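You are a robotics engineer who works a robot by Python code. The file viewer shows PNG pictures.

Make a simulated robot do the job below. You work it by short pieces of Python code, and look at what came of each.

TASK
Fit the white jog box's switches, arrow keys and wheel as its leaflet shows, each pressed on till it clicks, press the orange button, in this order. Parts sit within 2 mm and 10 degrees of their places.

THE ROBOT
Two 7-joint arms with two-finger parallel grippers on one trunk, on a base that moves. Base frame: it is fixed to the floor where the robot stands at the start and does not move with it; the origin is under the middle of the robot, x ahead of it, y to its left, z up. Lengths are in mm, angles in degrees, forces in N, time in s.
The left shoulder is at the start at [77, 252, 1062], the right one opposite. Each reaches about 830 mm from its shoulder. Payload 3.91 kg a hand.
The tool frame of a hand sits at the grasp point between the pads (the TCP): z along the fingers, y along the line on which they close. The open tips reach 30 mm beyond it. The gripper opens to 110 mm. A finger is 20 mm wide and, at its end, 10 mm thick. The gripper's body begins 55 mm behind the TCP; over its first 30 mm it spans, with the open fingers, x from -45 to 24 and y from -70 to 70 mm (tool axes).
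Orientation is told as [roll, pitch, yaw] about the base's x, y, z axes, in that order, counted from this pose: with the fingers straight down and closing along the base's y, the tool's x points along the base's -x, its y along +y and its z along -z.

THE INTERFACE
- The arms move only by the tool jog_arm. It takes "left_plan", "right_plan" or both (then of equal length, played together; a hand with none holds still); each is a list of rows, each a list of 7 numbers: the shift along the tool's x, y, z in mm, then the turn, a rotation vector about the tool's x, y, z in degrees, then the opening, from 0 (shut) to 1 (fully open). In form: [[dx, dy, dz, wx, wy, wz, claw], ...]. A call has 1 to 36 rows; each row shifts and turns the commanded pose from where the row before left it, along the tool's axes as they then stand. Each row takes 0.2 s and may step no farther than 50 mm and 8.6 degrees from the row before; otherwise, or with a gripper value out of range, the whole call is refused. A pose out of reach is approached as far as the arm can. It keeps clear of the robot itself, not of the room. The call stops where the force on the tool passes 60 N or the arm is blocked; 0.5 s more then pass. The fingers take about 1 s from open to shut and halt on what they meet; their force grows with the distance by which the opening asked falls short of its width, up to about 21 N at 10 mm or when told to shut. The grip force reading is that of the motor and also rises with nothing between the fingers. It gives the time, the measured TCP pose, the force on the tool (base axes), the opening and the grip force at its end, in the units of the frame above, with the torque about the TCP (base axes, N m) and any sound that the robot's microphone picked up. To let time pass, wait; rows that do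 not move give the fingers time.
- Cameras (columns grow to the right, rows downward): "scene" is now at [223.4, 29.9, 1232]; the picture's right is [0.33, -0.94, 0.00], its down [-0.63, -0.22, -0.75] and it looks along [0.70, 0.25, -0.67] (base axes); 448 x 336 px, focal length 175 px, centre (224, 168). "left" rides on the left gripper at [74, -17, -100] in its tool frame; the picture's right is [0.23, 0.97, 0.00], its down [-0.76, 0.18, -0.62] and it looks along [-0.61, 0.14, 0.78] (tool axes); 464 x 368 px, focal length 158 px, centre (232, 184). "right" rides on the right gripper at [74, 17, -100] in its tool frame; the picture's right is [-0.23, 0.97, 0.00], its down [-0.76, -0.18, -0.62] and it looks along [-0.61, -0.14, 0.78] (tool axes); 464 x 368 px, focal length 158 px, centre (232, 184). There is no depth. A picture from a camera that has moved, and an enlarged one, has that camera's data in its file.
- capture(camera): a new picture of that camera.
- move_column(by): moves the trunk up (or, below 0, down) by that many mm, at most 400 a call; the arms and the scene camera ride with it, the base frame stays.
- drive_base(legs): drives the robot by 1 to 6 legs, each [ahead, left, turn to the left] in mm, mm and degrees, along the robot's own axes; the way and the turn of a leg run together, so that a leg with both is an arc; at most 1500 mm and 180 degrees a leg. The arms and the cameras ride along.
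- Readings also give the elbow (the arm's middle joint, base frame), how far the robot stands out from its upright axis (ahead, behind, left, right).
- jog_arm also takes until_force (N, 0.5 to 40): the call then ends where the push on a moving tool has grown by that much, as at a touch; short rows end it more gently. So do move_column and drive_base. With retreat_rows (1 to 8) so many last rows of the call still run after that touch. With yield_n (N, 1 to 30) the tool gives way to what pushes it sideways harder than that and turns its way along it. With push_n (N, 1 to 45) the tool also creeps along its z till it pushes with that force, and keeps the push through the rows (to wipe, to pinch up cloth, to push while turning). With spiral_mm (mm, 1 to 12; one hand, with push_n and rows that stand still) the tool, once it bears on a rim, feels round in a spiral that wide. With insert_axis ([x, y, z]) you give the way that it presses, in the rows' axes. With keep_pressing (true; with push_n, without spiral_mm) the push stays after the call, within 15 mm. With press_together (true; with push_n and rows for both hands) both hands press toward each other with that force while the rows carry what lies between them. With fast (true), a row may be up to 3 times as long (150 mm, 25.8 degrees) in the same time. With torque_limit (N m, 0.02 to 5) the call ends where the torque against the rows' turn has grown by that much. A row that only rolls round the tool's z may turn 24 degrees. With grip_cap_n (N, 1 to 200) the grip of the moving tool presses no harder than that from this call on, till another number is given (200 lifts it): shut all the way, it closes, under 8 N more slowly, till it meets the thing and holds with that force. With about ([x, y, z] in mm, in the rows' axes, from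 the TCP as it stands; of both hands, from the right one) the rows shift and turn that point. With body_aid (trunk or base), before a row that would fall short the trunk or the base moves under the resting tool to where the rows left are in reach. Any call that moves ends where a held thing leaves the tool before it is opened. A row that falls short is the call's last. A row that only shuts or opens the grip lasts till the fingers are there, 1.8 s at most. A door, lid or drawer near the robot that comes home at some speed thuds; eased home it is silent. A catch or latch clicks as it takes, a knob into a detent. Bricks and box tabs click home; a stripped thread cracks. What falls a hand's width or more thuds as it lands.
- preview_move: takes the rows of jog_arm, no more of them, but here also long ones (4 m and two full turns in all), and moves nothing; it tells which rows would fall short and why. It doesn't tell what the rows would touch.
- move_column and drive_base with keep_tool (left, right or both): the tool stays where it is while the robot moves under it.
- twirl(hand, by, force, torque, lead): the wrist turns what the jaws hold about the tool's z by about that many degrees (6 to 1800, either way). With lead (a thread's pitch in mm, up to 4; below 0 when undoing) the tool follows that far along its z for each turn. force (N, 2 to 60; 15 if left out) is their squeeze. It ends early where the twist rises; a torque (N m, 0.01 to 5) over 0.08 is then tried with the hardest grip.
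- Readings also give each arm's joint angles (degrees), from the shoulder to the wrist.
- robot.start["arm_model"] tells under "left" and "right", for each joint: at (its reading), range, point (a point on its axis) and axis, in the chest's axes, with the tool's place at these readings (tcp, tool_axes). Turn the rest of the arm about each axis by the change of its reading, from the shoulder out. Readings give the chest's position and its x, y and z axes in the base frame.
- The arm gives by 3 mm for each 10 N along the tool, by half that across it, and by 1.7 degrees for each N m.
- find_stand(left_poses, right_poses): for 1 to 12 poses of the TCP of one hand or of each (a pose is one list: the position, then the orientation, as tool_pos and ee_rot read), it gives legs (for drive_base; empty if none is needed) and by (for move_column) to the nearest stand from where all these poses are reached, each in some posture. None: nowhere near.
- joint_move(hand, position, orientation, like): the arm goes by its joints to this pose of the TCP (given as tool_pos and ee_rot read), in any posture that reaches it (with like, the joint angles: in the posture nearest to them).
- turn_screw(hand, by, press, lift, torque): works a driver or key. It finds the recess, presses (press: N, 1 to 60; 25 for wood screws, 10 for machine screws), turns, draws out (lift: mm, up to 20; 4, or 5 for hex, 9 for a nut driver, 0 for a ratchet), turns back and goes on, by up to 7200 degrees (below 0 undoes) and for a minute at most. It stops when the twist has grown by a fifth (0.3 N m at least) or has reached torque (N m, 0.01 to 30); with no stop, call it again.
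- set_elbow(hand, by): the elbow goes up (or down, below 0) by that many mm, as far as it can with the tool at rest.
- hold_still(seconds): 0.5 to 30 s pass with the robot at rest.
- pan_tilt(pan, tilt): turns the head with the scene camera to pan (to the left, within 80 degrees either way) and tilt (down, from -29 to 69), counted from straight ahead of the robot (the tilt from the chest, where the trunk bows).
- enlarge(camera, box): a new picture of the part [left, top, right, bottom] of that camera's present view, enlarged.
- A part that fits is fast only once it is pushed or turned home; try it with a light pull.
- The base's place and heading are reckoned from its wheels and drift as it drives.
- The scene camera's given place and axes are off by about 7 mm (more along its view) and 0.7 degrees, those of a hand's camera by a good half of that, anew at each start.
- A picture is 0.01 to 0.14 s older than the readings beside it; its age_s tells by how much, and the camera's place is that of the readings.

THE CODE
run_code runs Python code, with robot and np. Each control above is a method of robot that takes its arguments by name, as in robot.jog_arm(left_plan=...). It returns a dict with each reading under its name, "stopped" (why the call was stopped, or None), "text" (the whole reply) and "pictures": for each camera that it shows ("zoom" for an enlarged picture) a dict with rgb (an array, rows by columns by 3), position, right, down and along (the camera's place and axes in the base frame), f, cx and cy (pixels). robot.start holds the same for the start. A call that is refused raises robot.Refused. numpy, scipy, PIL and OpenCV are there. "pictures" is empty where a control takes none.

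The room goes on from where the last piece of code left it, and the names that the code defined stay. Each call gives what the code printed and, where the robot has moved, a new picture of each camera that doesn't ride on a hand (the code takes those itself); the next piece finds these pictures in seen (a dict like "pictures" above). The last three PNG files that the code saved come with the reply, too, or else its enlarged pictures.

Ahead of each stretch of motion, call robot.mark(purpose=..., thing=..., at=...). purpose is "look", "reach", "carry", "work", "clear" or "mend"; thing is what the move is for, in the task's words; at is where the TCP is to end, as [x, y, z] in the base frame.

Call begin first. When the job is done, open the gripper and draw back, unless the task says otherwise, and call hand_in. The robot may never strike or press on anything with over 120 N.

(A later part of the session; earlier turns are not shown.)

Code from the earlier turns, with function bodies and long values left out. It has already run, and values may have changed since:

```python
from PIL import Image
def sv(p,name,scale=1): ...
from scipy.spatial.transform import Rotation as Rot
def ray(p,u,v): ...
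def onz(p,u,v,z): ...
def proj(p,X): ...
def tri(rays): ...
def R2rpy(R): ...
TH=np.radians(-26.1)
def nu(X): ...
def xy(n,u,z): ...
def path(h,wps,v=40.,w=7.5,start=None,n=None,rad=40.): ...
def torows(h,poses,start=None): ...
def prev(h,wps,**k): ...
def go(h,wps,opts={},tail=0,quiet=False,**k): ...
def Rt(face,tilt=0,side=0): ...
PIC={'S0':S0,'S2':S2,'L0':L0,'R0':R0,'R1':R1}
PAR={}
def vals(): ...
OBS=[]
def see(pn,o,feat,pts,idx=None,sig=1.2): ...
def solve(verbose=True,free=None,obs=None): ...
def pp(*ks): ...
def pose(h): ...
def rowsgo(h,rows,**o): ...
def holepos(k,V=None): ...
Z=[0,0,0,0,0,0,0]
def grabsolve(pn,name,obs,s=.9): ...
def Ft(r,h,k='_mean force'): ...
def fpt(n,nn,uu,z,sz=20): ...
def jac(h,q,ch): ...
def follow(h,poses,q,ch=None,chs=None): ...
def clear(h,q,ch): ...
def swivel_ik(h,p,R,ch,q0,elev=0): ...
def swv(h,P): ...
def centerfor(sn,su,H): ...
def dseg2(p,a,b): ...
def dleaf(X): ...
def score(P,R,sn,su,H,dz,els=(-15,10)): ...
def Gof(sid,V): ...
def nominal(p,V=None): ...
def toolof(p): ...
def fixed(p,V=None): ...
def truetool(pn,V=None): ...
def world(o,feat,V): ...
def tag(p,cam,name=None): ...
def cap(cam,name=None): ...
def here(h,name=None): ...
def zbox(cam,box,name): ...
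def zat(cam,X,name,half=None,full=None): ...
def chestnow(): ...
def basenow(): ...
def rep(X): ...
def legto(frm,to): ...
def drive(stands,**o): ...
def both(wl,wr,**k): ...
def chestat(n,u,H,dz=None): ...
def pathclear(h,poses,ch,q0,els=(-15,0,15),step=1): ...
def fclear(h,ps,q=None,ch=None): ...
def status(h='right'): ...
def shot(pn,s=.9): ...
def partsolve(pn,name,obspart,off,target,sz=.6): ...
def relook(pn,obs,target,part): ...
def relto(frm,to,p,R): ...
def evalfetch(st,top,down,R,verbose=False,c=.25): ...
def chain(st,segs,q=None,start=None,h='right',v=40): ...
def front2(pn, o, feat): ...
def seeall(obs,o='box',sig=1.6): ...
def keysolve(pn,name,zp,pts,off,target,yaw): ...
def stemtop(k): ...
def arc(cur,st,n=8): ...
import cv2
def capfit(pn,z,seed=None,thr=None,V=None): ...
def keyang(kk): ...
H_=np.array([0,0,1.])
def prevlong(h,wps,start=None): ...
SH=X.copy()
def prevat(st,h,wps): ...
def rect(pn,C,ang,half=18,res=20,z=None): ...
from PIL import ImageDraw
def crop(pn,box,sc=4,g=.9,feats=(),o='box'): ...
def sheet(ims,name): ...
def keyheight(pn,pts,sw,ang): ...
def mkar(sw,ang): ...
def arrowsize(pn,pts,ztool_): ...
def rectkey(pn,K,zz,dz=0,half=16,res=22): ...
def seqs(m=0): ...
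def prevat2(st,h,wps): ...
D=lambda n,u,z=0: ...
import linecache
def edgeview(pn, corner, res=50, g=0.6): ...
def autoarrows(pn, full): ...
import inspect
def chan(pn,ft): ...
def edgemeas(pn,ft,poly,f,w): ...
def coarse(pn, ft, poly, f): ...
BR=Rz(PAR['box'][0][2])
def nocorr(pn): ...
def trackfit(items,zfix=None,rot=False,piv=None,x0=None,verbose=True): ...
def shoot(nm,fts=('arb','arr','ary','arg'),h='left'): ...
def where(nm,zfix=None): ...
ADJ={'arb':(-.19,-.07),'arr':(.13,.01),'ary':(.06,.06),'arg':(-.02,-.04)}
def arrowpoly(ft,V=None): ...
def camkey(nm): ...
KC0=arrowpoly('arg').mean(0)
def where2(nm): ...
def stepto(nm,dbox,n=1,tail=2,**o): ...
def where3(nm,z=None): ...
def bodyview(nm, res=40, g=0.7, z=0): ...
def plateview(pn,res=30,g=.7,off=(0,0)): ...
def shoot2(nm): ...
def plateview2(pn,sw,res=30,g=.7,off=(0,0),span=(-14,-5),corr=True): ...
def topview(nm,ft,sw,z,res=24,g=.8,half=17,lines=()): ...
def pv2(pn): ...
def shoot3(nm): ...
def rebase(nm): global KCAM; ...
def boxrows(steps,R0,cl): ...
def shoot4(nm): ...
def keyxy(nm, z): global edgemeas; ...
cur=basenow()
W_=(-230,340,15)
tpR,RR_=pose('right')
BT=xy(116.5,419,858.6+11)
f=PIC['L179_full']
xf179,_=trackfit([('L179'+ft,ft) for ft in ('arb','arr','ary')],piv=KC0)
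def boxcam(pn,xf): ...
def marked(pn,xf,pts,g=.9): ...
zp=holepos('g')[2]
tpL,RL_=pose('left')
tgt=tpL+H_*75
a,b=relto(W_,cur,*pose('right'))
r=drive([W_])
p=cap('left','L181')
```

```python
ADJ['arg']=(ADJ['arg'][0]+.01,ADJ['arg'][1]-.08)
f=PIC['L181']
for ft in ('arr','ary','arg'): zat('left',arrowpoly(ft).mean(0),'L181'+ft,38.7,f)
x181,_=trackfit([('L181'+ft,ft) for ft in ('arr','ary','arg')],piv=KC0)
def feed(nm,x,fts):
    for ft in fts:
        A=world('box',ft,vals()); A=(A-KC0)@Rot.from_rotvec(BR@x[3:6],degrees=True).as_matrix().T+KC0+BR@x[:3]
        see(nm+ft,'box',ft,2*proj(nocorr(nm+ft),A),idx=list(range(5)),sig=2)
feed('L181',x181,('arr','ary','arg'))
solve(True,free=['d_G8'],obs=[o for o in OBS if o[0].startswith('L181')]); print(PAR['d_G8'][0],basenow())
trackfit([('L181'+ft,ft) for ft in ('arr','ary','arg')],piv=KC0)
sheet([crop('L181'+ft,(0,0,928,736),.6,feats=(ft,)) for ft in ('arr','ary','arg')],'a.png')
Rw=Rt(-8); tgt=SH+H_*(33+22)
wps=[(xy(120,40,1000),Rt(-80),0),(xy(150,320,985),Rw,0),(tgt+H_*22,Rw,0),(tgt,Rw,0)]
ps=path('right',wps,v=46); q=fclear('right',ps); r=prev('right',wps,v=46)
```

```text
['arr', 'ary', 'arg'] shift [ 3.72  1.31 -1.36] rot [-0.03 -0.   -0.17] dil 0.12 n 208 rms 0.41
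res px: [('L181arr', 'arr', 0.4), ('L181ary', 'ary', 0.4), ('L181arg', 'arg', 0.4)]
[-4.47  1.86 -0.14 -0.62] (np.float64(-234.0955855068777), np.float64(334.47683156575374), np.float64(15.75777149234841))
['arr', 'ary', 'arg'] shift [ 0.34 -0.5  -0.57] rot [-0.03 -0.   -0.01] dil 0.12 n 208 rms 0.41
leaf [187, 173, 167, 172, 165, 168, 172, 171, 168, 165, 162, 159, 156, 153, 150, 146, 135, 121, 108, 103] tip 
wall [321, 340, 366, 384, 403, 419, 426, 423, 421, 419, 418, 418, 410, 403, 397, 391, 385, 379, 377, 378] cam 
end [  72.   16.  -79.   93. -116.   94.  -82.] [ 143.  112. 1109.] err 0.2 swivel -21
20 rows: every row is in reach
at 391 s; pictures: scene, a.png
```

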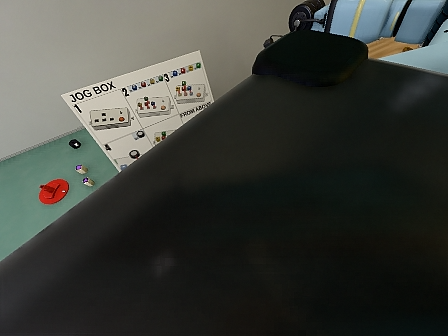

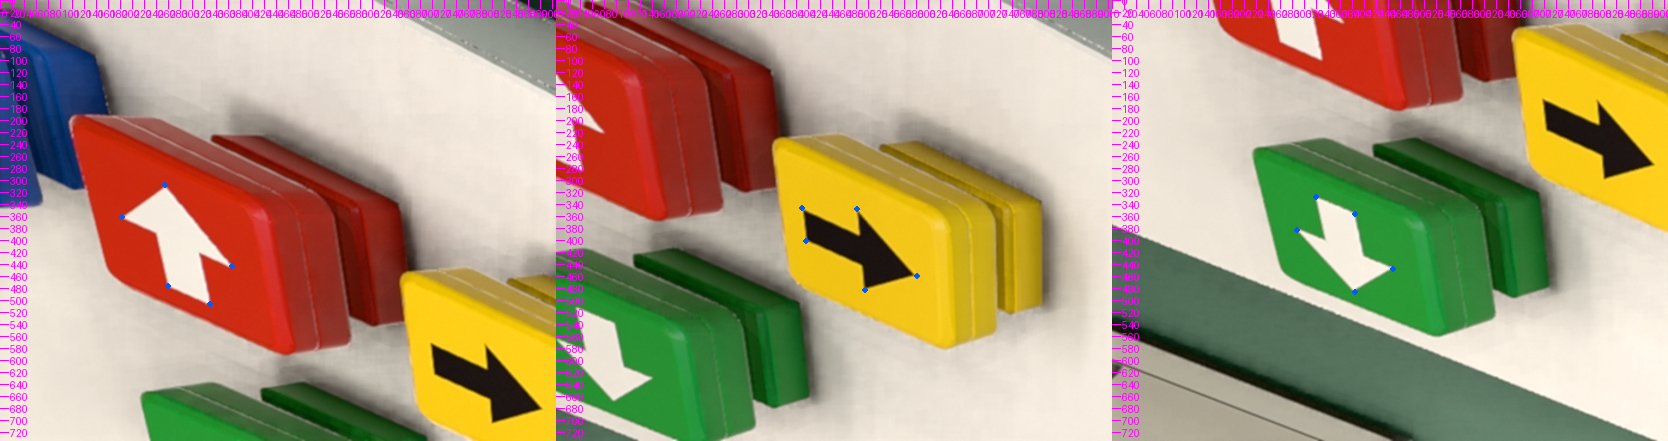

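```python
tgt=SH+H_*(33+56)
wps=[(xy(120,40,1000),Rt(-80),0),(xy(155,330,990),Rw,0),(tgt,Rw,0)]
robot.mark(purpose='carry',thing='wheel',at=rep(tgt))
r=go('right',wps,v=46); status('right'); print(r.get('heard'))
def shootR(nm):
    f=cap('right',nm+'_full')
    for ft in ('arb','arr','ary','arg'): zat('right',arrowpoly(ft).mean(0),nm+ft,38.7,f)
    tp,R=toolof(f); zat('right',tp+R@np.array([0,0,20.]),nm+'w',45,f); zat('right',SH-H_*6,nm+'sh',38.7,f); zat('right',BT,nm+'bt',45,f)
shootR('R52'); sv(PIC['R52_full'],'a.png',2)
xfR,_=trackfit([('R52'+ft,ft) for ft in ('arb','arr','ary','arg')],piv=KC0)
marked('R52sh',xfR,[SH,np.r_[SH[:2],zp]]).save('b.png'); sv(PIC['R52w'],'c.png',2)
```

```text
t 396.0 stopped: None
right [549.7, 491.0, 962.7] [0.0, 0.1, -34.1] F [0.2, -0.1, -0.9] mean None T [0.02, 0.0, 0.01] w 39.0 20.8 J [74.5, 15.7, -77.6, 94.5, -112.5, 97.0, -81.5] E [392.5, 228.4, 1126.8]
TCP [173.6 421.6 965.1] face -8.1 leaf 118 tip wall 375 cuff elbow [ 146.  116. 1127.] swivel -20
None
['arb', 'arr', 'ary', 'arg'] shift [ 0.7  -0.02  1.44] rot [ 0.02 -0.04 -0.29] dil -0.12 n 379 rms 0.28
at 396 s; pictures: scene, a.png, b.png, c.png
```

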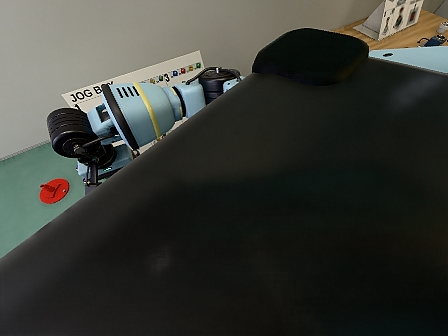

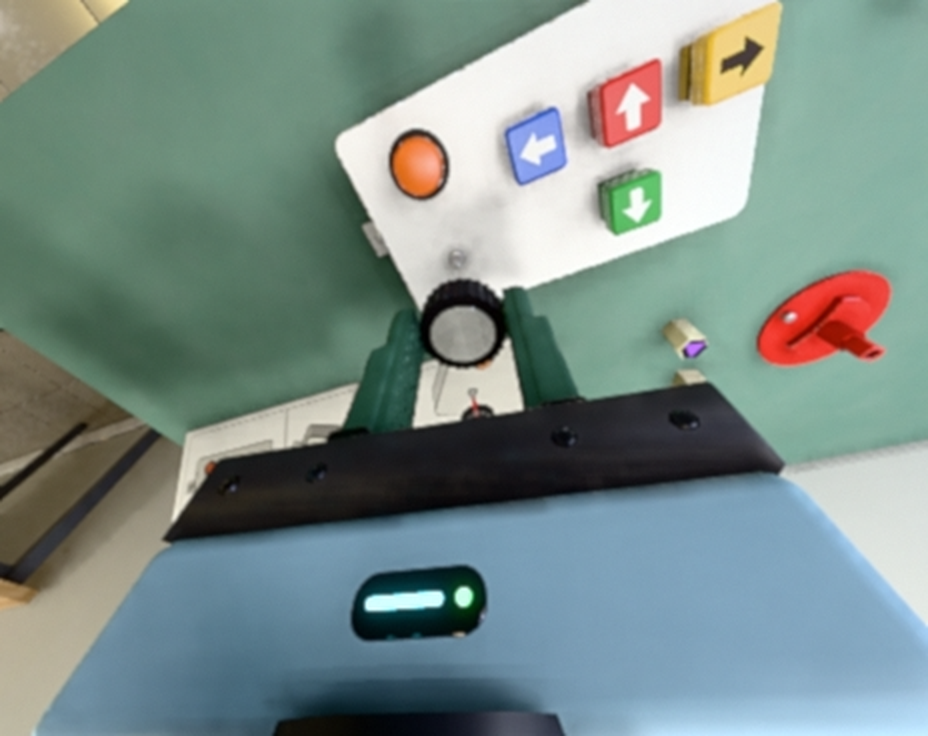

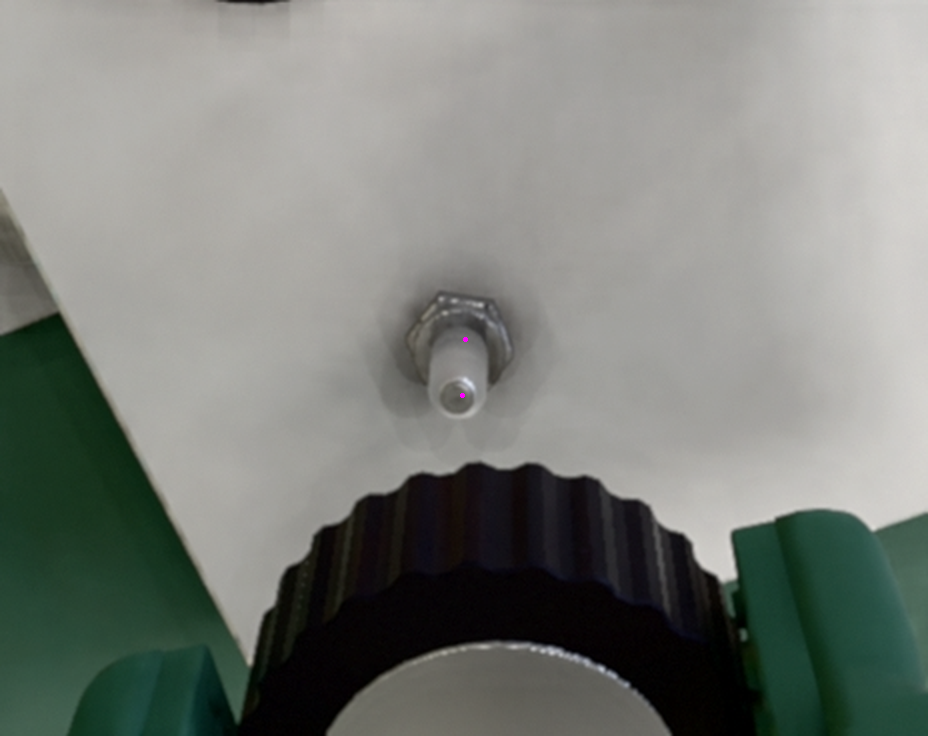

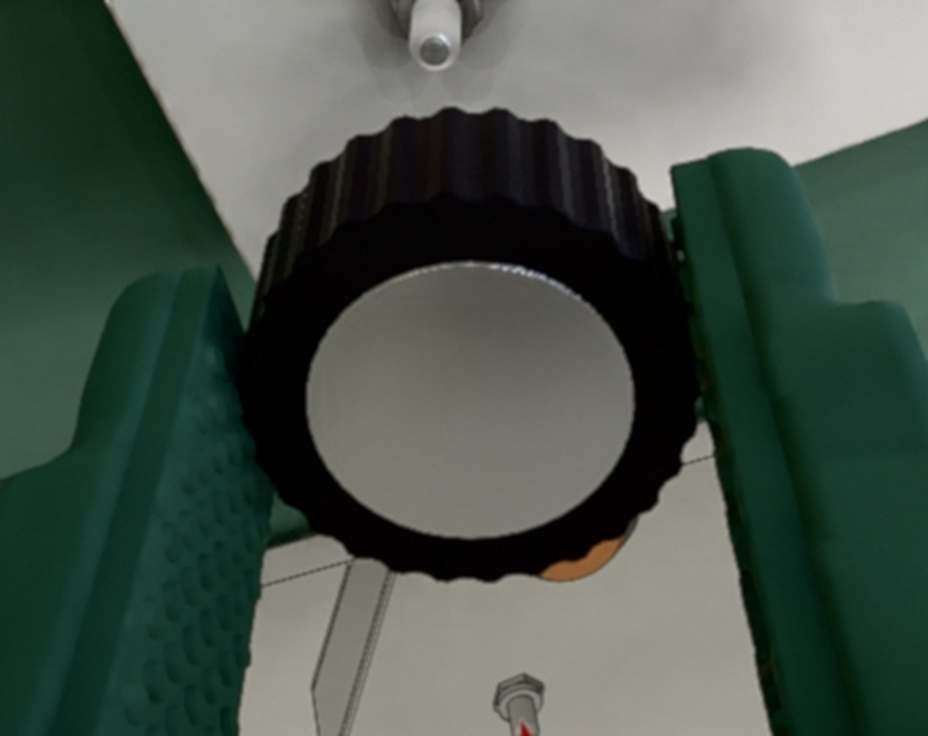

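```python
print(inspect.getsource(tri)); 
cL,cR=boxcam('L179sh',xf179),boxcam('R52sh',xfR)
def tri2(rs):
    A=np.zeros((3,3)); b=np.zeros(3)
    for o,d in rs: d=d/np.linalg.norm(d); M_=np.eye(3)-np.outer(d,d); A+=M_; b+=M_@o
    X=np.linalg.solve(A,b); return X,[np.linalg.norm(np.cross(X-o,d/np.linalg.norm(d))).round(2) for o,d in rs]
SH2,e_=tri2([ray(cL,402/2,392/2),ray(cR,457.5/2,398/2)]); print(BR.T@(SH2-holepos('g')),e_)
print('on z16.2: L',BR.T@(onz(cL,201,196,zp+16.2)-holepos('g')),'R',BR.T@(onz(cR,228.75,199,zp+16.2)-holepos('g')))
tp,R=toolof(PIC['R52w'])
def cappts(pn):
    g=PIC[pn]['rgb'].astype(float).min(2); G=cv2.resize(g,None,fx=4,fy=4,interpolation=cv2.INTER_CUBIC)
    n,lab=cv2.connectedComponents((G>55).astype(np.uint8)); M_=(lab==lab[400*2,470*2]).astype(np.uint8)
    return (max(cv2.findContours(M_,cv2.RETR_EXTERNAL,cv2.CHAIN_APPROX_NONE)[0],key=len)[::4,0,:]+.5)/4
def circ(P_):
    keep=np.ones(len(P_),bool)
    for it in range(5):
        s=np.linalg.lstsq(np.c_[2*P_[keep],np.ones(keep.sum())],(P_[keep]**2).sum(1),rcond=None)[0]; r_=np.sqrt(s[2]+s[0]**2+s[1]**2); e=np.linalg.norm(P_-s[:2],axis=1)-r_; keep=np.abs(e)<max(.1,2.5*e[keep].std())
    return s[:2],r_,e[keep].std()
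def intool(pn,uv,zt):
    tp,R=toolof(PIC[pn]); f=nocorr(pn); out=[]
    for u,v in uv:
        o,d=ray(f,u,v); o=R.T@(o-tp); d=R.T@d; out.append(o+d*(zt-o[2])/d[2])
    return np.array(out)
cp=cappts('R52w')
for zt in (15.5,16.5,17.5): print(zt,circ(intool('R52w',cp,zt)[:,:2]))
for pn in ('R49w','R50w'):
    C,r_=capfit(pn,(lambda a:a[0][2]+(a[1]@np.array([0,0,16.5]))[2])(toolof(PIC[pn])),(470,420)); tp_,R_=toolof(PIC[pn]); print(R_.T@(C-tp_),'tcp above table',tp_[2]-PAR['zt'][0][0])
print([ (k,PAR[k][0]) for k in PAR if 'wheel' in k])
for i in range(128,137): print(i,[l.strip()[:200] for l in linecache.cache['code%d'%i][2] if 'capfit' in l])
```

```text
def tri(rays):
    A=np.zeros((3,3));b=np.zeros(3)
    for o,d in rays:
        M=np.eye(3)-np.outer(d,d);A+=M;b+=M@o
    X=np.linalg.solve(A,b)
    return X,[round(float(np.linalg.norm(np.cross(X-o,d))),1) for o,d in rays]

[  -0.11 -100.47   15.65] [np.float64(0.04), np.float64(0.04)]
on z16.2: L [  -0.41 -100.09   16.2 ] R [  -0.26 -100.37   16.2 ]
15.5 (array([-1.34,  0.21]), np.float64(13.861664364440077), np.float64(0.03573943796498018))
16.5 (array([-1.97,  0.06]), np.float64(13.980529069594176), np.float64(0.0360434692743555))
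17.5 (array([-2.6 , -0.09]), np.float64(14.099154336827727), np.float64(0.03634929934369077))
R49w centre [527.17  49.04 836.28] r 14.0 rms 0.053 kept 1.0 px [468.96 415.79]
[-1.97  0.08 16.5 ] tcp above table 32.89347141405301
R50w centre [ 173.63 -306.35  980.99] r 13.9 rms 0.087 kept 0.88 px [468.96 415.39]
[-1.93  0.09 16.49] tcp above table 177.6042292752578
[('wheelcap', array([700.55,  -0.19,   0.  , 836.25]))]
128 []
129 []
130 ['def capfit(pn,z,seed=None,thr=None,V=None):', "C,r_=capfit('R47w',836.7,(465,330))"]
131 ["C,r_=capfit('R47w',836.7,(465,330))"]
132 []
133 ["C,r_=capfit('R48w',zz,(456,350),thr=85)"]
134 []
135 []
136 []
at 396 s; pictures: none, as the robot has not moved
```

```python
SH2=holepos('g')+BR@np.array([-.15,-100.4,15.8]); WB=np.array([-1.97,.07,33.])
def wheelerr(nm,fts=('arb','arr','ary','arg')):
    xf,_=trackfit([(nm+ft,ft) for ft in fts],piv=KC0)
    tp,R=toolof(PIC[nm+'w']); Rm=Rot.from_rotvec(BR@xf[3:6],degrees=True).as_matrix()
    tp=(tp-KC0-BR@xf[:3])@Rm+KC0; R=Rm.T@R
    c_,r_,_=circ(intool(nm+'w',cappts(nm+'w'),16.5)[:,:2])
    d=R.T@(SH2-(tp+R@WB)); print(nm,'wheel base - shaft tip (box)',(BR.T@(tp+R@WB-SH2)).round(2),'to go (tool)',d.round(2),'up in tool',(R.T@H_).round(4).tolist(),'cap',c_.round(2),round(r_,2)); return d,R
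d,Rr=wheelerr('R52')
robot.mark(purpose='carry',thing='wheel',at=rep(SH2+H_*35.5))
dz=d[2]-2.5
r=rowsgo('right',[[d[0]*.5,d[1]*.5,dz*.3,0,0,0,0],[d[0]*.5,d[1]*.5,dz*.38,0,0,0,0],[0,0,dz*.22,0,0,0,0],[0,0,dz*.1,0,0,0,0],Z,Z]); print(Ft(r,'right'),r.get('heard'))
shootR('R53'); d,Rr=wheelerr('R53'); sv(PIC['R53w'],'a.png',2); sv(PIC['R53_full'],'b.png',2)
```

```text
['arb', 'arr', 'ary', 'arg'] shift [ 0.7  -0.02  1.44] rot [ 0.02 -0.04 -0.29] dil -0.12 n 379 rms 0.28
R52 wheel base - shaft tip (box) [ 4.6   2.95 56.21] to go (tool) [ 4.12 -3.42 56.22] up in tool [0.0002, -0.0027, -1.0] cap [-1.97  0.06] 13.98
t 397.3 stopped: None
right [543.7, 489.1, 912.0] [0.0, 0.1, -34.1] F [-0.4, 0.7, 0.2] mean [-0.66, -0.39, 0.16] T [0.04, 0.04, 0.02] w 39.0 20.8 J [70.5, 16.2, -81.0, 92.6, -116.6, 91.8, -82.5] E [382.3, 227.2, 1106.8]
[ 0.33 -0.69 -0.16] None
['arb', 'arr', 'ary', 'arg'] shift [ 0.98 -0.01  1.81] rot [ 0.12  0.19 -0.21] dil -0.1 n 534 rms 0.36
R53 wheel base - shaft tip (box) [-0.29 -1.8   4.34] to go (tool) [-0.02  1.83  4.34] up in tool [-0.0006, -0.0026, -1.0] cap [-1.97  0.06] 13.99
at 397 s; pictures: scene, a.png, b.png
```

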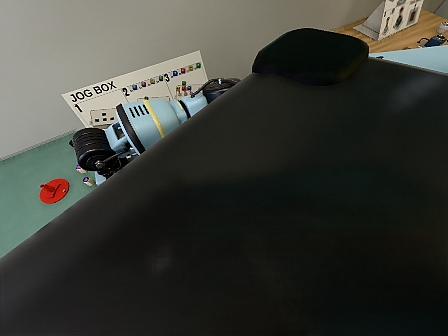

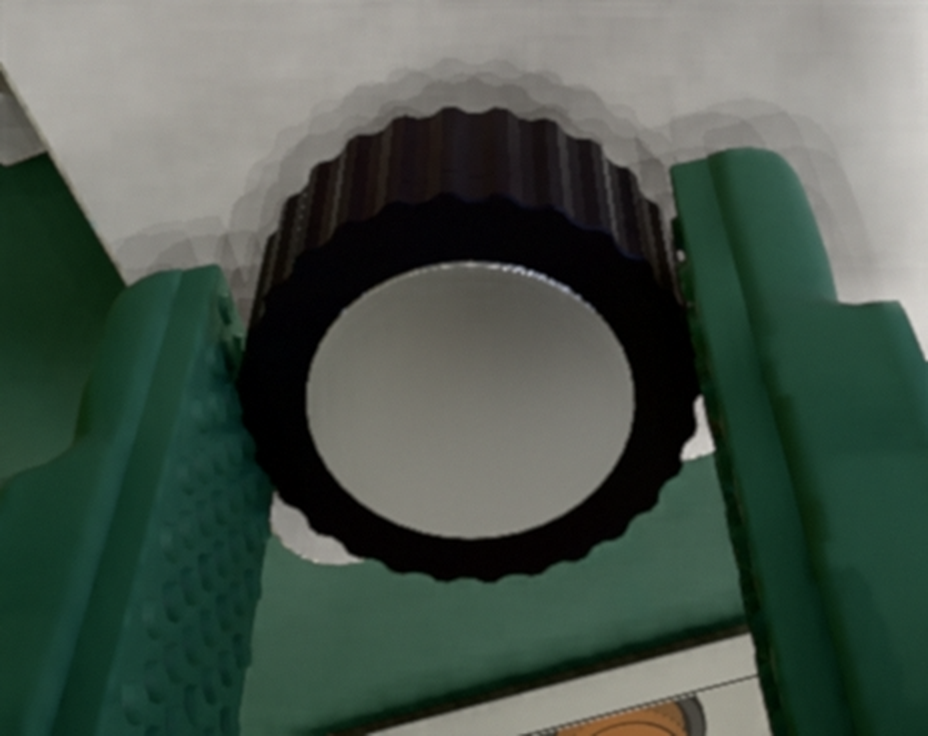

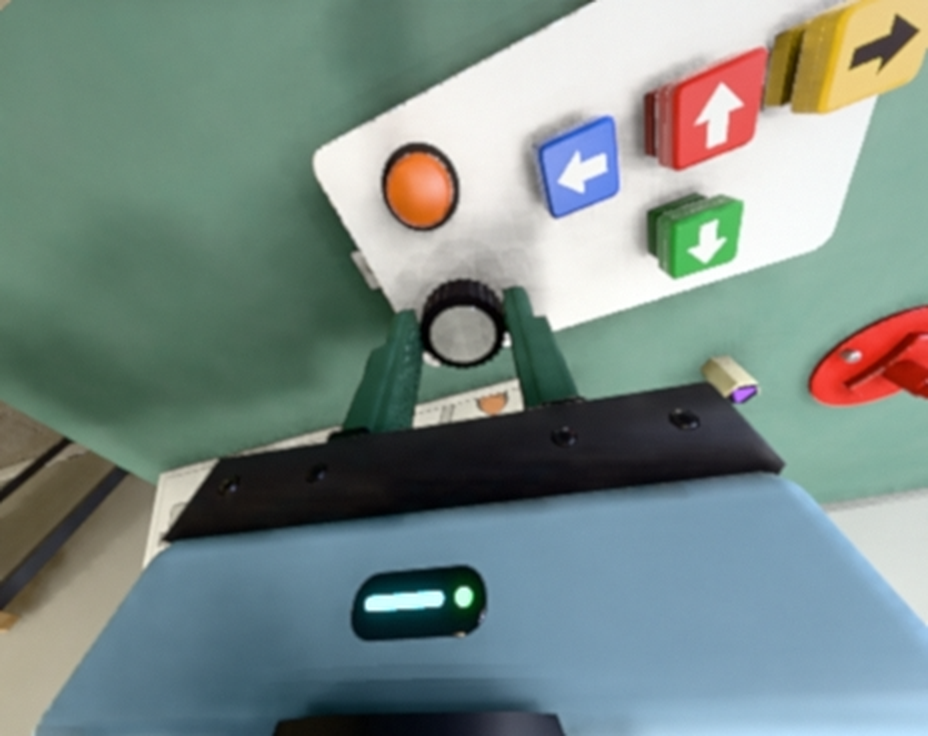

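```python
r=rowsgo('right',[[0,1.4,1.8,0,0,0,0],[0,0,2.2,0,0,0,0],Z,Z]); print(Ft(r,'right'),r.get('heard'))
shootR('R54'); d,Rr=wheelerr('R54'); sv(PIC['R54w'],'a.png',2)
```

```text
t 398.2 stopped: None
right [543.5, 489.4, 906.4] [0.0, 0.1, -34.1] F [-0.2, -1.2, -0.4] mean [0.35, -0.35, -0.41] T [0.0, -0.01, -0.01] w 39.0 21.6 J [70.1, 15.8, -81.3, 91.8, -117.0, 91.2, -82.8] E [379.9, 228.8, 1104.3]
[-0.49 -0.09  0.41] None
['arb', 'arr', 'ary', 'arg'] shift [ 1.39 -0.63 -0.24] rot [ 0.06  0.06 -0.19] dil -0.1 n 547 rms 0.38
R54 wheel base - shaft tip (box) [-0.77  0.12 -1.26] to go (tool) [-0.78 -0.01 -1.26] up in tool [0.0001, -0.0033, -1.0] cap [-1.97  0.07] 13.98
at 398 s; pictures: scene, a.png
```

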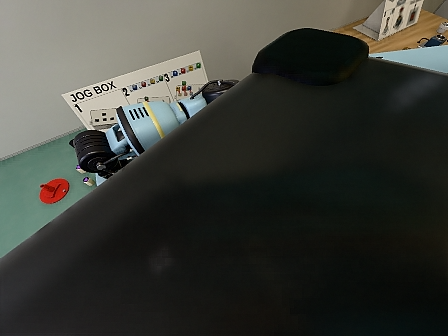

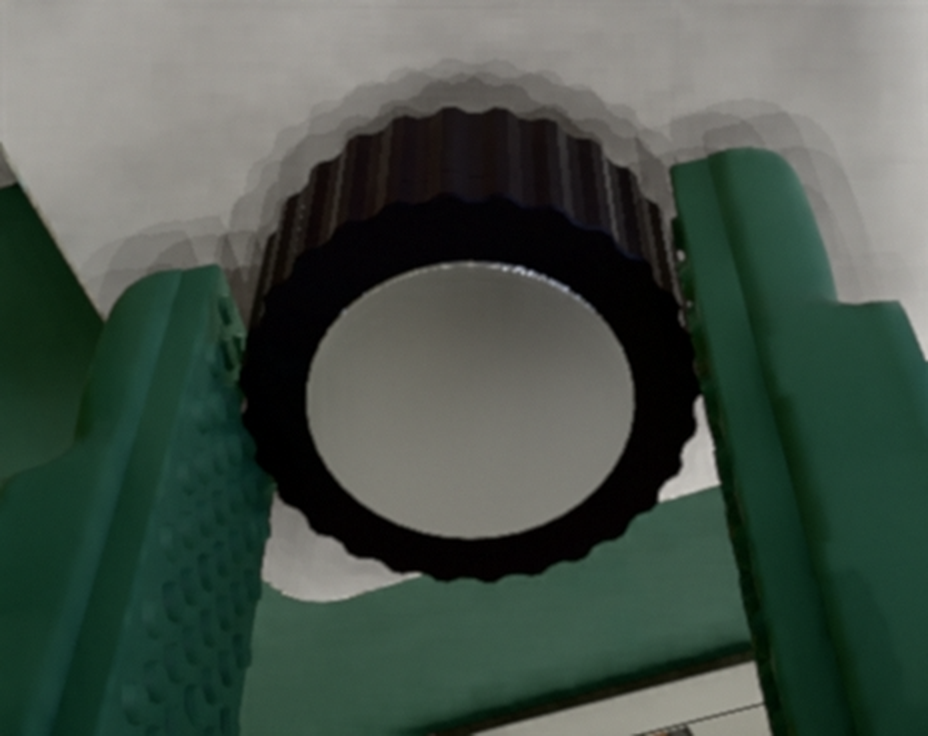

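```python
robot.mark(purpose='work',thing='wheel',at=rep(SH2+H_*21.5))
r=rowsgo('right',[[-.6,0,1.5,0,0,0,0],[0,0,2.5,0,0,0,0],[0,0,2.2,0,0,0,0],Z,Z,Z]); print(Ft(r,'right'),r.get('heard'))
shootR('R55'); d,Rr=wheelerr('R55',('arb','arr','arg')); sv(PIC['R55w'],'a.png',2)
```

```text
t 399.5 stopped: None
right [543.6, 490.7, 901.2] [0.0, 0.1, -34.1] F [0.2, 0.5, -0.2] mean [0.6, 0.13, -0.26] T [-0.01, 0.01, 0.02] w 39.0 20.7 J [69.7, 15.7, -81.7, 91.3, -117.4, 90.6, -83.0] E [381.1, 228.0, 1102.2]
[-0.42  0.44  0.26] None
['arb', 'arr', 'arg'] shift [ 1.19 -0.6   1.54] rot [-0.01  0.03 -0.28] dil -0.14 n 394 rms 0.21
R55 wheel base - shaft tip (box) [-0.48 -0.17 -7.4 ] to go (tool) [-0.45  0.22 -7.4 ] up in tool [0.0011, -0.0018, -1.0] cap [-1.96  0.07] 13.99
at 400 s; pictures: scene, a.png
```

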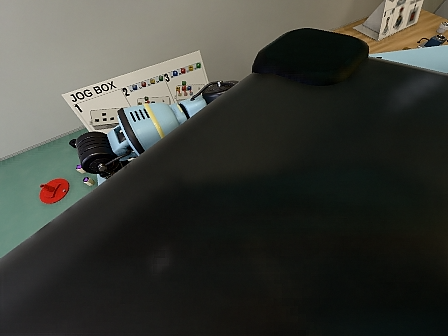

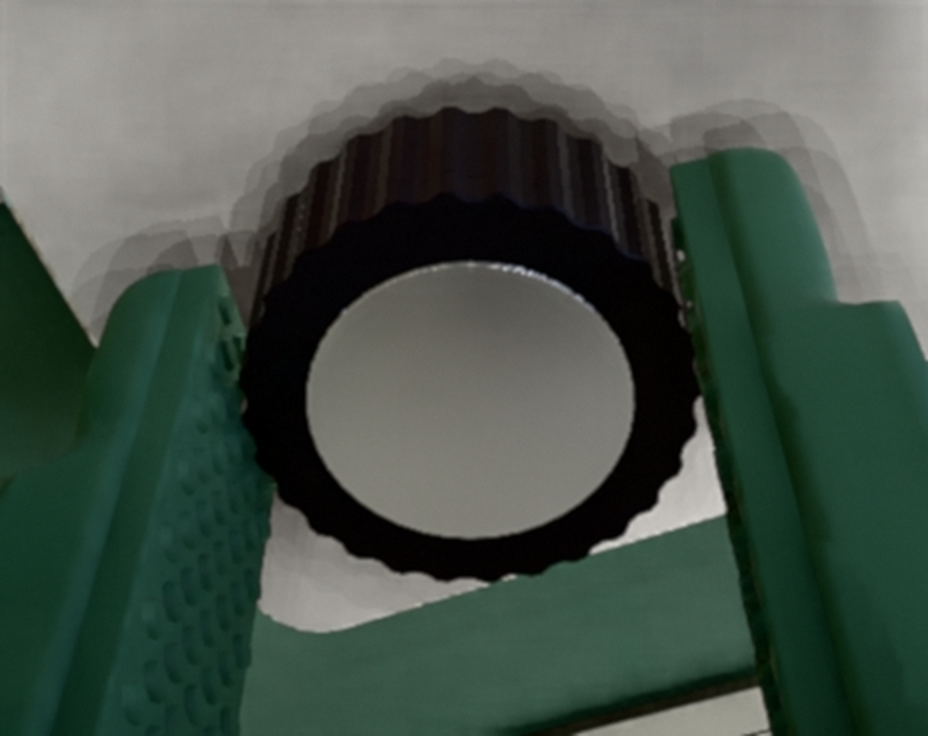

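```python
r=rowsgo('right',[[-.5,.3,1.2,0,0,0,0],[0,0,1.5,0,0,0,0],[0,0,1.3,0,0,0,0],Z,Z,Z]); print(Ft(r,'right'),r.get('heard'))
shootR('R56'); d,Rr=wheelerr('R56',('arb','arr','arg')); sv(PIC['R56w'],'a.png',2)
```

```text
t 400.8 stopped: None
right [544.1, 490.9, 897.8] [-0.1, 0.2, -34.0] F [-2.1, 0.9, 5.3] mean [-2.08, 0.98, 5.95] T [0.0, 0.05, 0.0] w 39.0 21.0 J [69.5, 15.6, -81.9, 90.8, -117.5, 90.2, -83.3] E [380.5, 231.2, 1100.5]
  >> heard: snap
[ 2.29 -0.36 -5.94] snap
['arb', 'arr', 'arg'] shift [0.53 0.16 0.86] rot [ 0.02  0.12 -0.29] dil -0.15 n 401 rms 0.21
R56 wheel base - shaft tip (box) [ -0.58   0.17 -10.33] to go (tool) [ -0.58  -0.11 -10.33] up in tool [0.0016, -0.0019, -1.0] cap [-1.95  0.07] 14.02
at 401 s; pictures: scene, a.png
```

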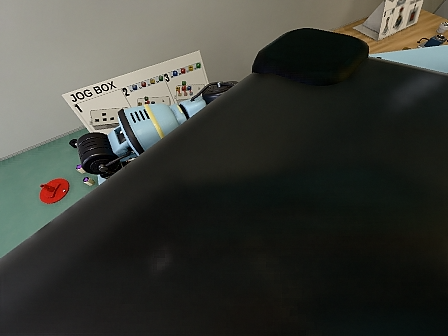

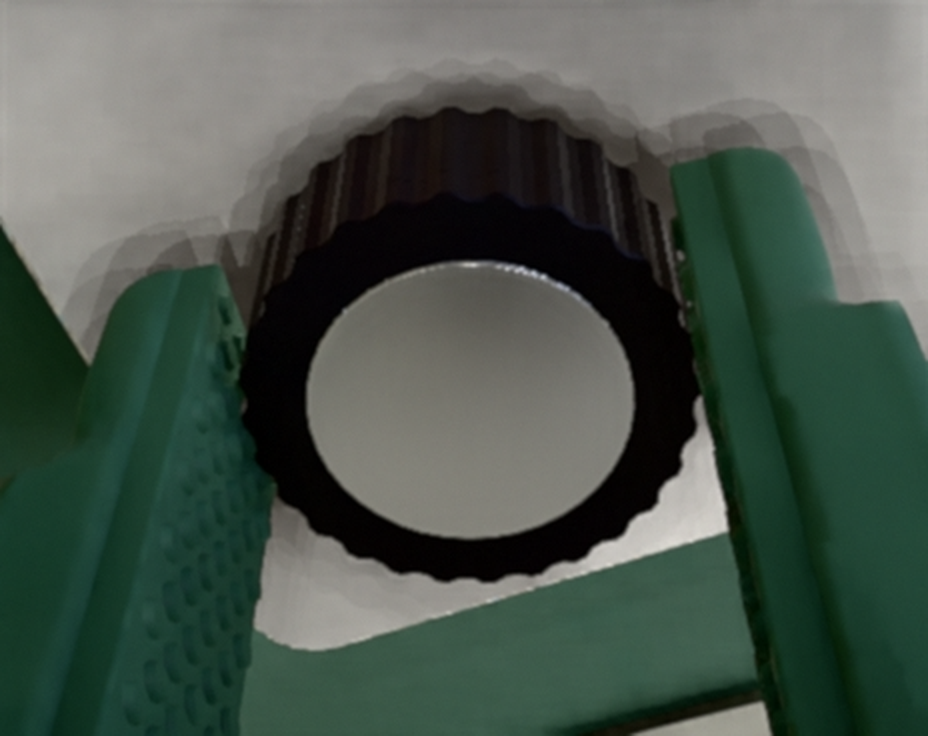

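```python
r=rowsgo('right',[[.7,-.1,.1,0,0,0,0],Z,Z,Z]); F=Ft(r,'right'); print(F,Ft(r,'right','_torque'),r.get('heard'))
```

```text
t 401.7 stopped: None
right [544.1, 490.9, 897.8] [-0.1, 0.1, -34.2] F [-1.3, -1.2, 6.8] mean [-0.92, -0.98, 7.7] T [-0.03, 0.04, 0.02] w 39.0 21.0 J [69.5, 15.6, -81.9, 90.8, -117.6, 90.2, -83.2] E [380.5, 231.2, 1100.5]
[ 0.22 -1.34 -7.7 ] [ 0.05  0.02 -0.02] None
at 402 s; pictures: scene
```

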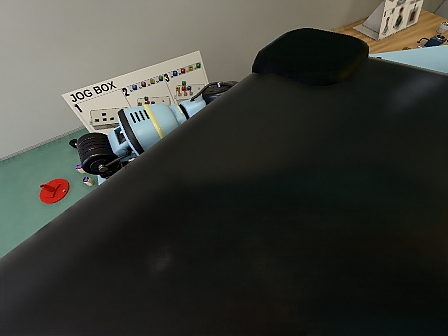

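```python
import inspect
print(status('right'))
print(BT, SH2, Z)
```

```text
TCP [168.3 419.  897.9] face -8.1 leaf 91 tip wall 384 cuff elbow [ 133.  113. 1099.] swivel -20
None
[493.55 513.72 869.6 ] [542.   489.27 874.44] [0, 0, 0, 0, 0, 0, 0]
at 402 s; pictures: none, as the robot has not moved
```

```python
tp,R=pose('right')
robot.mark(purpose='clear',thing='wheel',at=rep(tp+H_*35))
r=rowsgo('right',[[0,-0.35,0,0,0,0,0],Z[:6]+[.45],Z[:6]+[.45]])
print(r.get('heard'), Ft(r,'right','_contact_force').round(2))
print(r['text'])
shootR('wo1')
sv(PICS['wo1_full'] if 'PICS' in globals() else cap('right'),'a.png',2)
```

```text
t 402.6 stopped: None
right [544.1, 490.3, 895.2] [-0.1, 0.0, -34.2] F [-0.5, -0.2, -0.1] mean [0.34, -0.42, -0.19] T [0.0, 0.02, -0.03] w 49.0 0.1 J [69.4, 15.7, -82.0, 90.9, -117.8, 90.0, -83.1] E [379.6, 228.8, 1103.4]
None [ 0.3  -0.45  0.1 ]
time: 402.6
left_tool_pos: [604.2, 841.0, 1010.2]
left_ee_rot: [-0.1, 0.3, -10.5]
left_contact_force: [0.4, -1.0, 0.9]
left_mean force: [-0.22, -0.27, 0.17]
left_torque: [-0.02, -0.04, 0.0]
left_grip_width: 110.0
left_finger_force: 0.0
left_joint angles: [97.7, 63.4, -98.7, 111.7, -93.5, 81.6, -131.5]
left_elbow: [421.5, 1084.3, 1248.9]
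right_tool_pos: [544.1, 490.3, 895.2]
right_ee_rot: [-0.1, 0.0, -34.2]
right_contact_force: [-0.5, -0.2, -0.1]
right_mean force: [0.34, -0.42, -0.19]
right_torque: [0.0, 0.02, -0.03]
right_grip_width: 49.0
right_finger_force: 0.1
right_joint angles: [69.4, 15.7, -82.0, 90.9, -117.8, 90.0, -83.1]
right_elbow: [379.6, 228.8, 1103.4]
right joints allow a turn about the tool's z of: [280.0, -90.0]
trunk travel left (down, up): [-507.0, 7.0]
robot x, y, heading: [146.1, 590.7, -10.2]
stands out: [459.0, 280.0, 607.0, 377.0]
chest position: [132.6, 594.5, 1257.4]
chest axes: [[0.9727, -0.1806, -0.146], [0.1826, 0.9832, 0.0], [0.1435, -0.0267, 0.9893]]
head pan, tilt: [-48.1, 62.0]
at 403 s; pictures: scene, a.png
```

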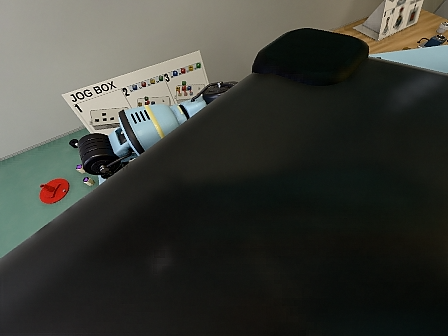

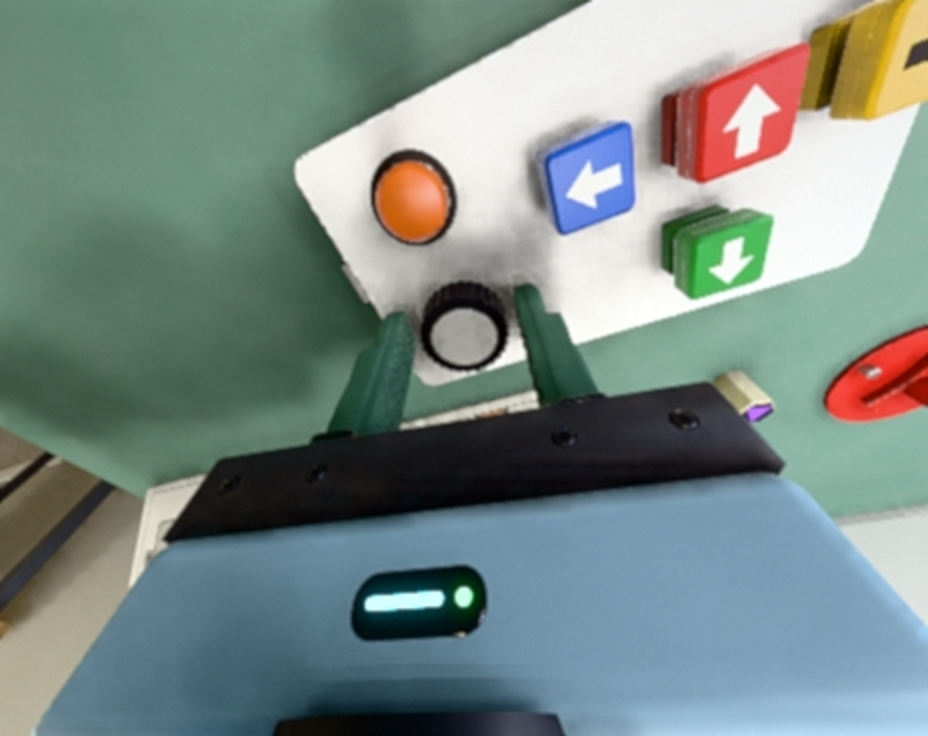

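```python
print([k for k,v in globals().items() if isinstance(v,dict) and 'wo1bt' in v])
D=[v for k,v in globals().items() if isinstance(v,dict) and 'wo1bt' in v][0]
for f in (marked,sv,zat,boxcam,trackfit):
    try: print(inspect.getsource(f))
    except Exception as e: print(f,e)
sv(D['wo1bt'],'a.png',2); sv(D['wo1w'],'b.png',2)
print([k for k in D if k.endswith('bt')])
```

```text
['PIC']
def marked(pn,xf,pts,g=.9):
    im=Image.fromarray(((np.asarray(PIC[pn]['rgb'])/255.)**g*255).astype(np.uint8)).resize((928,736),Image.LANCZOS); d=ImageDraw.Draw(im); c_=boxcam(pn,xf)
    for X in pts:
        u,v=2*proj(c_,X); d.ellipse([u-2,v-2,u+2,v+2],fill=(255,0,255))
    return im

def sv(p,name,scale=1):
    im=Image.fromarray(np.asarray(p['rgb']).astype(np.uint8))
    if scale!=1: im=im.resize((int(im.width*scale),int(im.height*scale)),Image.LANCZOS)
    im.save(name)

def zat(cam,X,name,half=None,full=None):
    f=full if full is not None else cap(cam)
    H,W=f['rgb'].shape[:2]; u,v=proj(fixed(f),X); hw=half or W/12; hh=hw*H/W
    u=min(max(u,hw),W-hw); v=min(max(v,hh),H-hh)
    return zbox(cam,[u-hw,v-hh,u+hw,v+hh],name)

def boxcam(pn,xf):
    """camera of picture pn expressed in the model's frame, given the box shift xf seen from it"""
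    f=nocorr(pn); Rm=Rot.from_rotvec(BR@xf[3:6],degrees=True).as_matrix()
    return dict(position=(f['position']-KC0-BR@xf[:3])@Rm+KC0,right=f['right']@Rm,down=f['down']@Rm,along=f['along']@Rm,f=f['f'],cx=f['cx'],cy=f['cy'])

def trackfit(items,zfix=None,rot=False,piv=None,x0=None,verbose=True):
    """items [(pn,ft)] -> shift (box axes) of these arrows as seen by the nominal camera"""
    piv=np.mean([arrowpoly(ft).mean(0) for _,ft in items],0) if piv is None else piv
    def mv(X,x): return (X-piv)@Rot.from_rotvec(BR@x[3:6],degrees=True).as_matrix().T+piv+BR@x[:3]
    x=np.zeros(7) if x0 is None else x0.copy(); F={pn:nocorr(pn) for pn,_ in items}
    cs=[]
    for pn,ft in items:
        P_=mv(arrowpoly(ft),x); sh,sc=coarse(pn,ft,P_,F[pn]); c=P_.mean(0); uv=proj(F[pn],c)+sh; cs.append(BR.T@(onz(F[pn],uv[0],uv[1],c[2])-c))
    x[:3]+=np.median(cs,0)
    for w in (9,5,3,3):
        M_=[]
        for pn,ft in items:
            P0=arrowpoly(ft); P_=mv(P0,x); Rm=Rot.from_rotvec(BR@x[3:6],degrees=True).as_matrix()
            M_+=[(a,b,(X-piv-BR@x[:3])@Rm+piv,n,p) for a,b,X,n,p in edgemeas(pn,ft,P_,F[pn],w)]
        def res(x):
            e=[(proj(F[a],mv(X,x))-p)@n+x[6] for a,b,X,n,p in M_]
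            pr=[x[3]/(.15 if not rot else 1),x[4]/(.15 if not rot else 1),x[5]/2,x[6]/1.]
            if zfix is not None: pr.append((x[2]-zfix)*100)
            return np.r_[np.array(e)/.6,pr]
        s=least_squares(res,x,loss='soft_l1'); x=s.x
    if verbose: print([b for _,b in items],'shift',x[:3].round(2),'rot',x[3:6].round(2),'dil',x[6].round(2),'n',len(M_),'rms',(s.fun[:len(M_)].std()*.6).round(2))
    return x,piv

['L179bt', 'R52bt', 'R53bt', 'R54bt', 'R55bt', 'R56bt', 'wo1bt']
at 403 s; pictures: a.png, b.png
```

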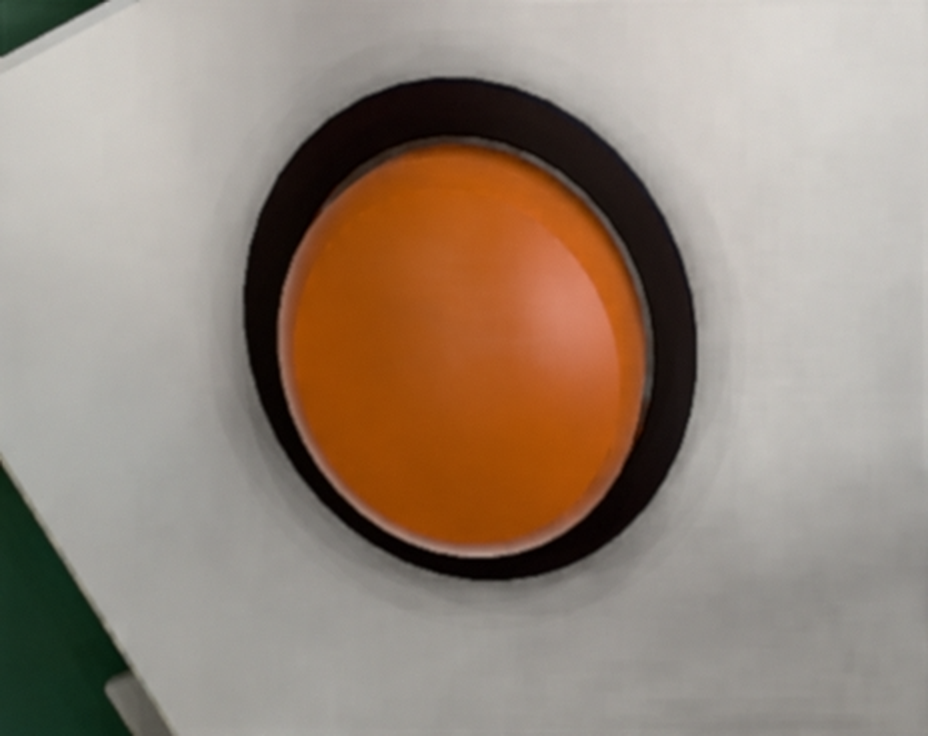

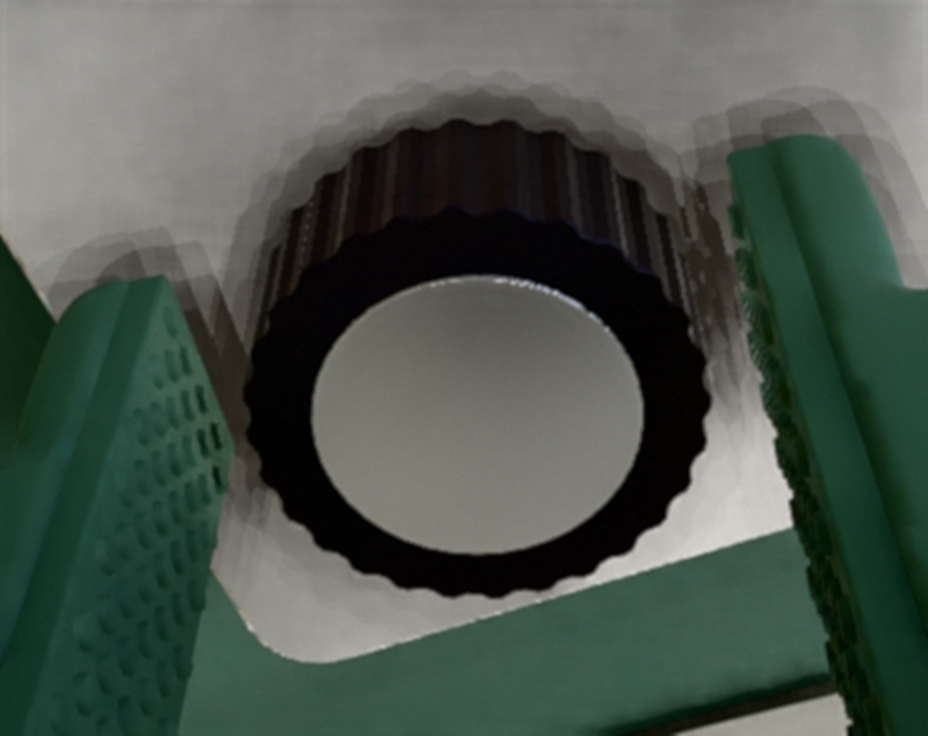

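```python
tp,R=pose('right')
print('blue key centre from BT in tool axes',(R.T@(arrowpoly('arb').mean(0)-BT)).round(1),'shaft',(R.T@(SH2-BT)).round(1))
Rd=Rt(-8)
up=tp+H_*34
mid=np.array([*(0.25*tp[:2]+0.75*BT[:2]),tp[2]+36])
ab=np.array([BT[0],BT[1],BT[2]+31+10])
wps=[(up,R,.45),(np.array([BT[0],BT[1],tp[2]+36]),Rd,0.),(ab,Rd,0.)]
P=path('right',wps,v=14.,rad=12.)
for p_,R_,c in P: print(nu(p_).round(1),round(c,2))
rows=torows('right',P)
print(robot.preview_move(right_plan=rows+[[0,0,16,0,0,0,0]])['text'])
```

```text
blue key centre from BT in tool axes [ -3.5  59.6 -17. ] shaft [-53.8   7.1  -4.9]
[168.3 418.  898.1] 0.45
[168.3 418.  906.8] 0.45
[168.1 418.  920.2] 0.45
[162.1 418.1 928.4] 0.4
[149.1 418.3 929.9] 0.28
[135.1 418.6 930.4] 0.16
[121.7 418.9 930.4] 0.04
[116.5 419.  922.3] 0.0
[116.5 419.  913.5] 0.0
[116.5 419.  910.6] 0.0
every row is in reach
at 403 s; pictures: scene
```

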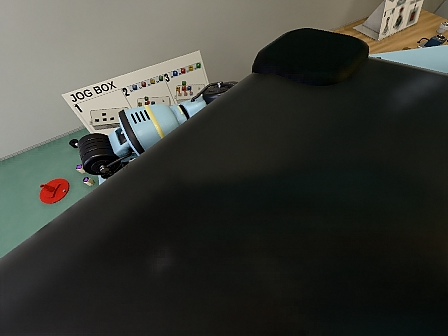

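```python
robot.mark(purpose='reach',thing='orange button',at=rep(ab))
r=go('right',wps,v=14.,rad=12.)
print(r.get('heard'))
shootR('bt0')
sv(PIC['bt0_full'],'a.png',2); sv(PIC['bt0bt'],'b.png',2); sv(PIC['bt0sh'],'c.png',2)
x,_=trackfit([('bt0'+ft,ft) for ft in ('arb','arr','arg')],piv=KC0)
```

```text
t 404.9 stopped: None
right [498.3, 514.0, 911.6] [0.1, -0.2, -33.9] F [0.0, 0.3, 1.0] mean None T [-0.03, 0.01, 0.01] w 0.0 16.5 J [68.9, 15.7, -83.3, 101.1, -118.4, 93.4, -73.8] E [377.0, 230.2, 1096.7]
None
['arb', 'arr', 'arg'] shift [0.32 0.16 1.89] rot [ 0.04  0.06 -0.23] dil 0.17 n 240 rms 0.14
at 405 s; pictures: scene, a.png, b.png, c.png
```

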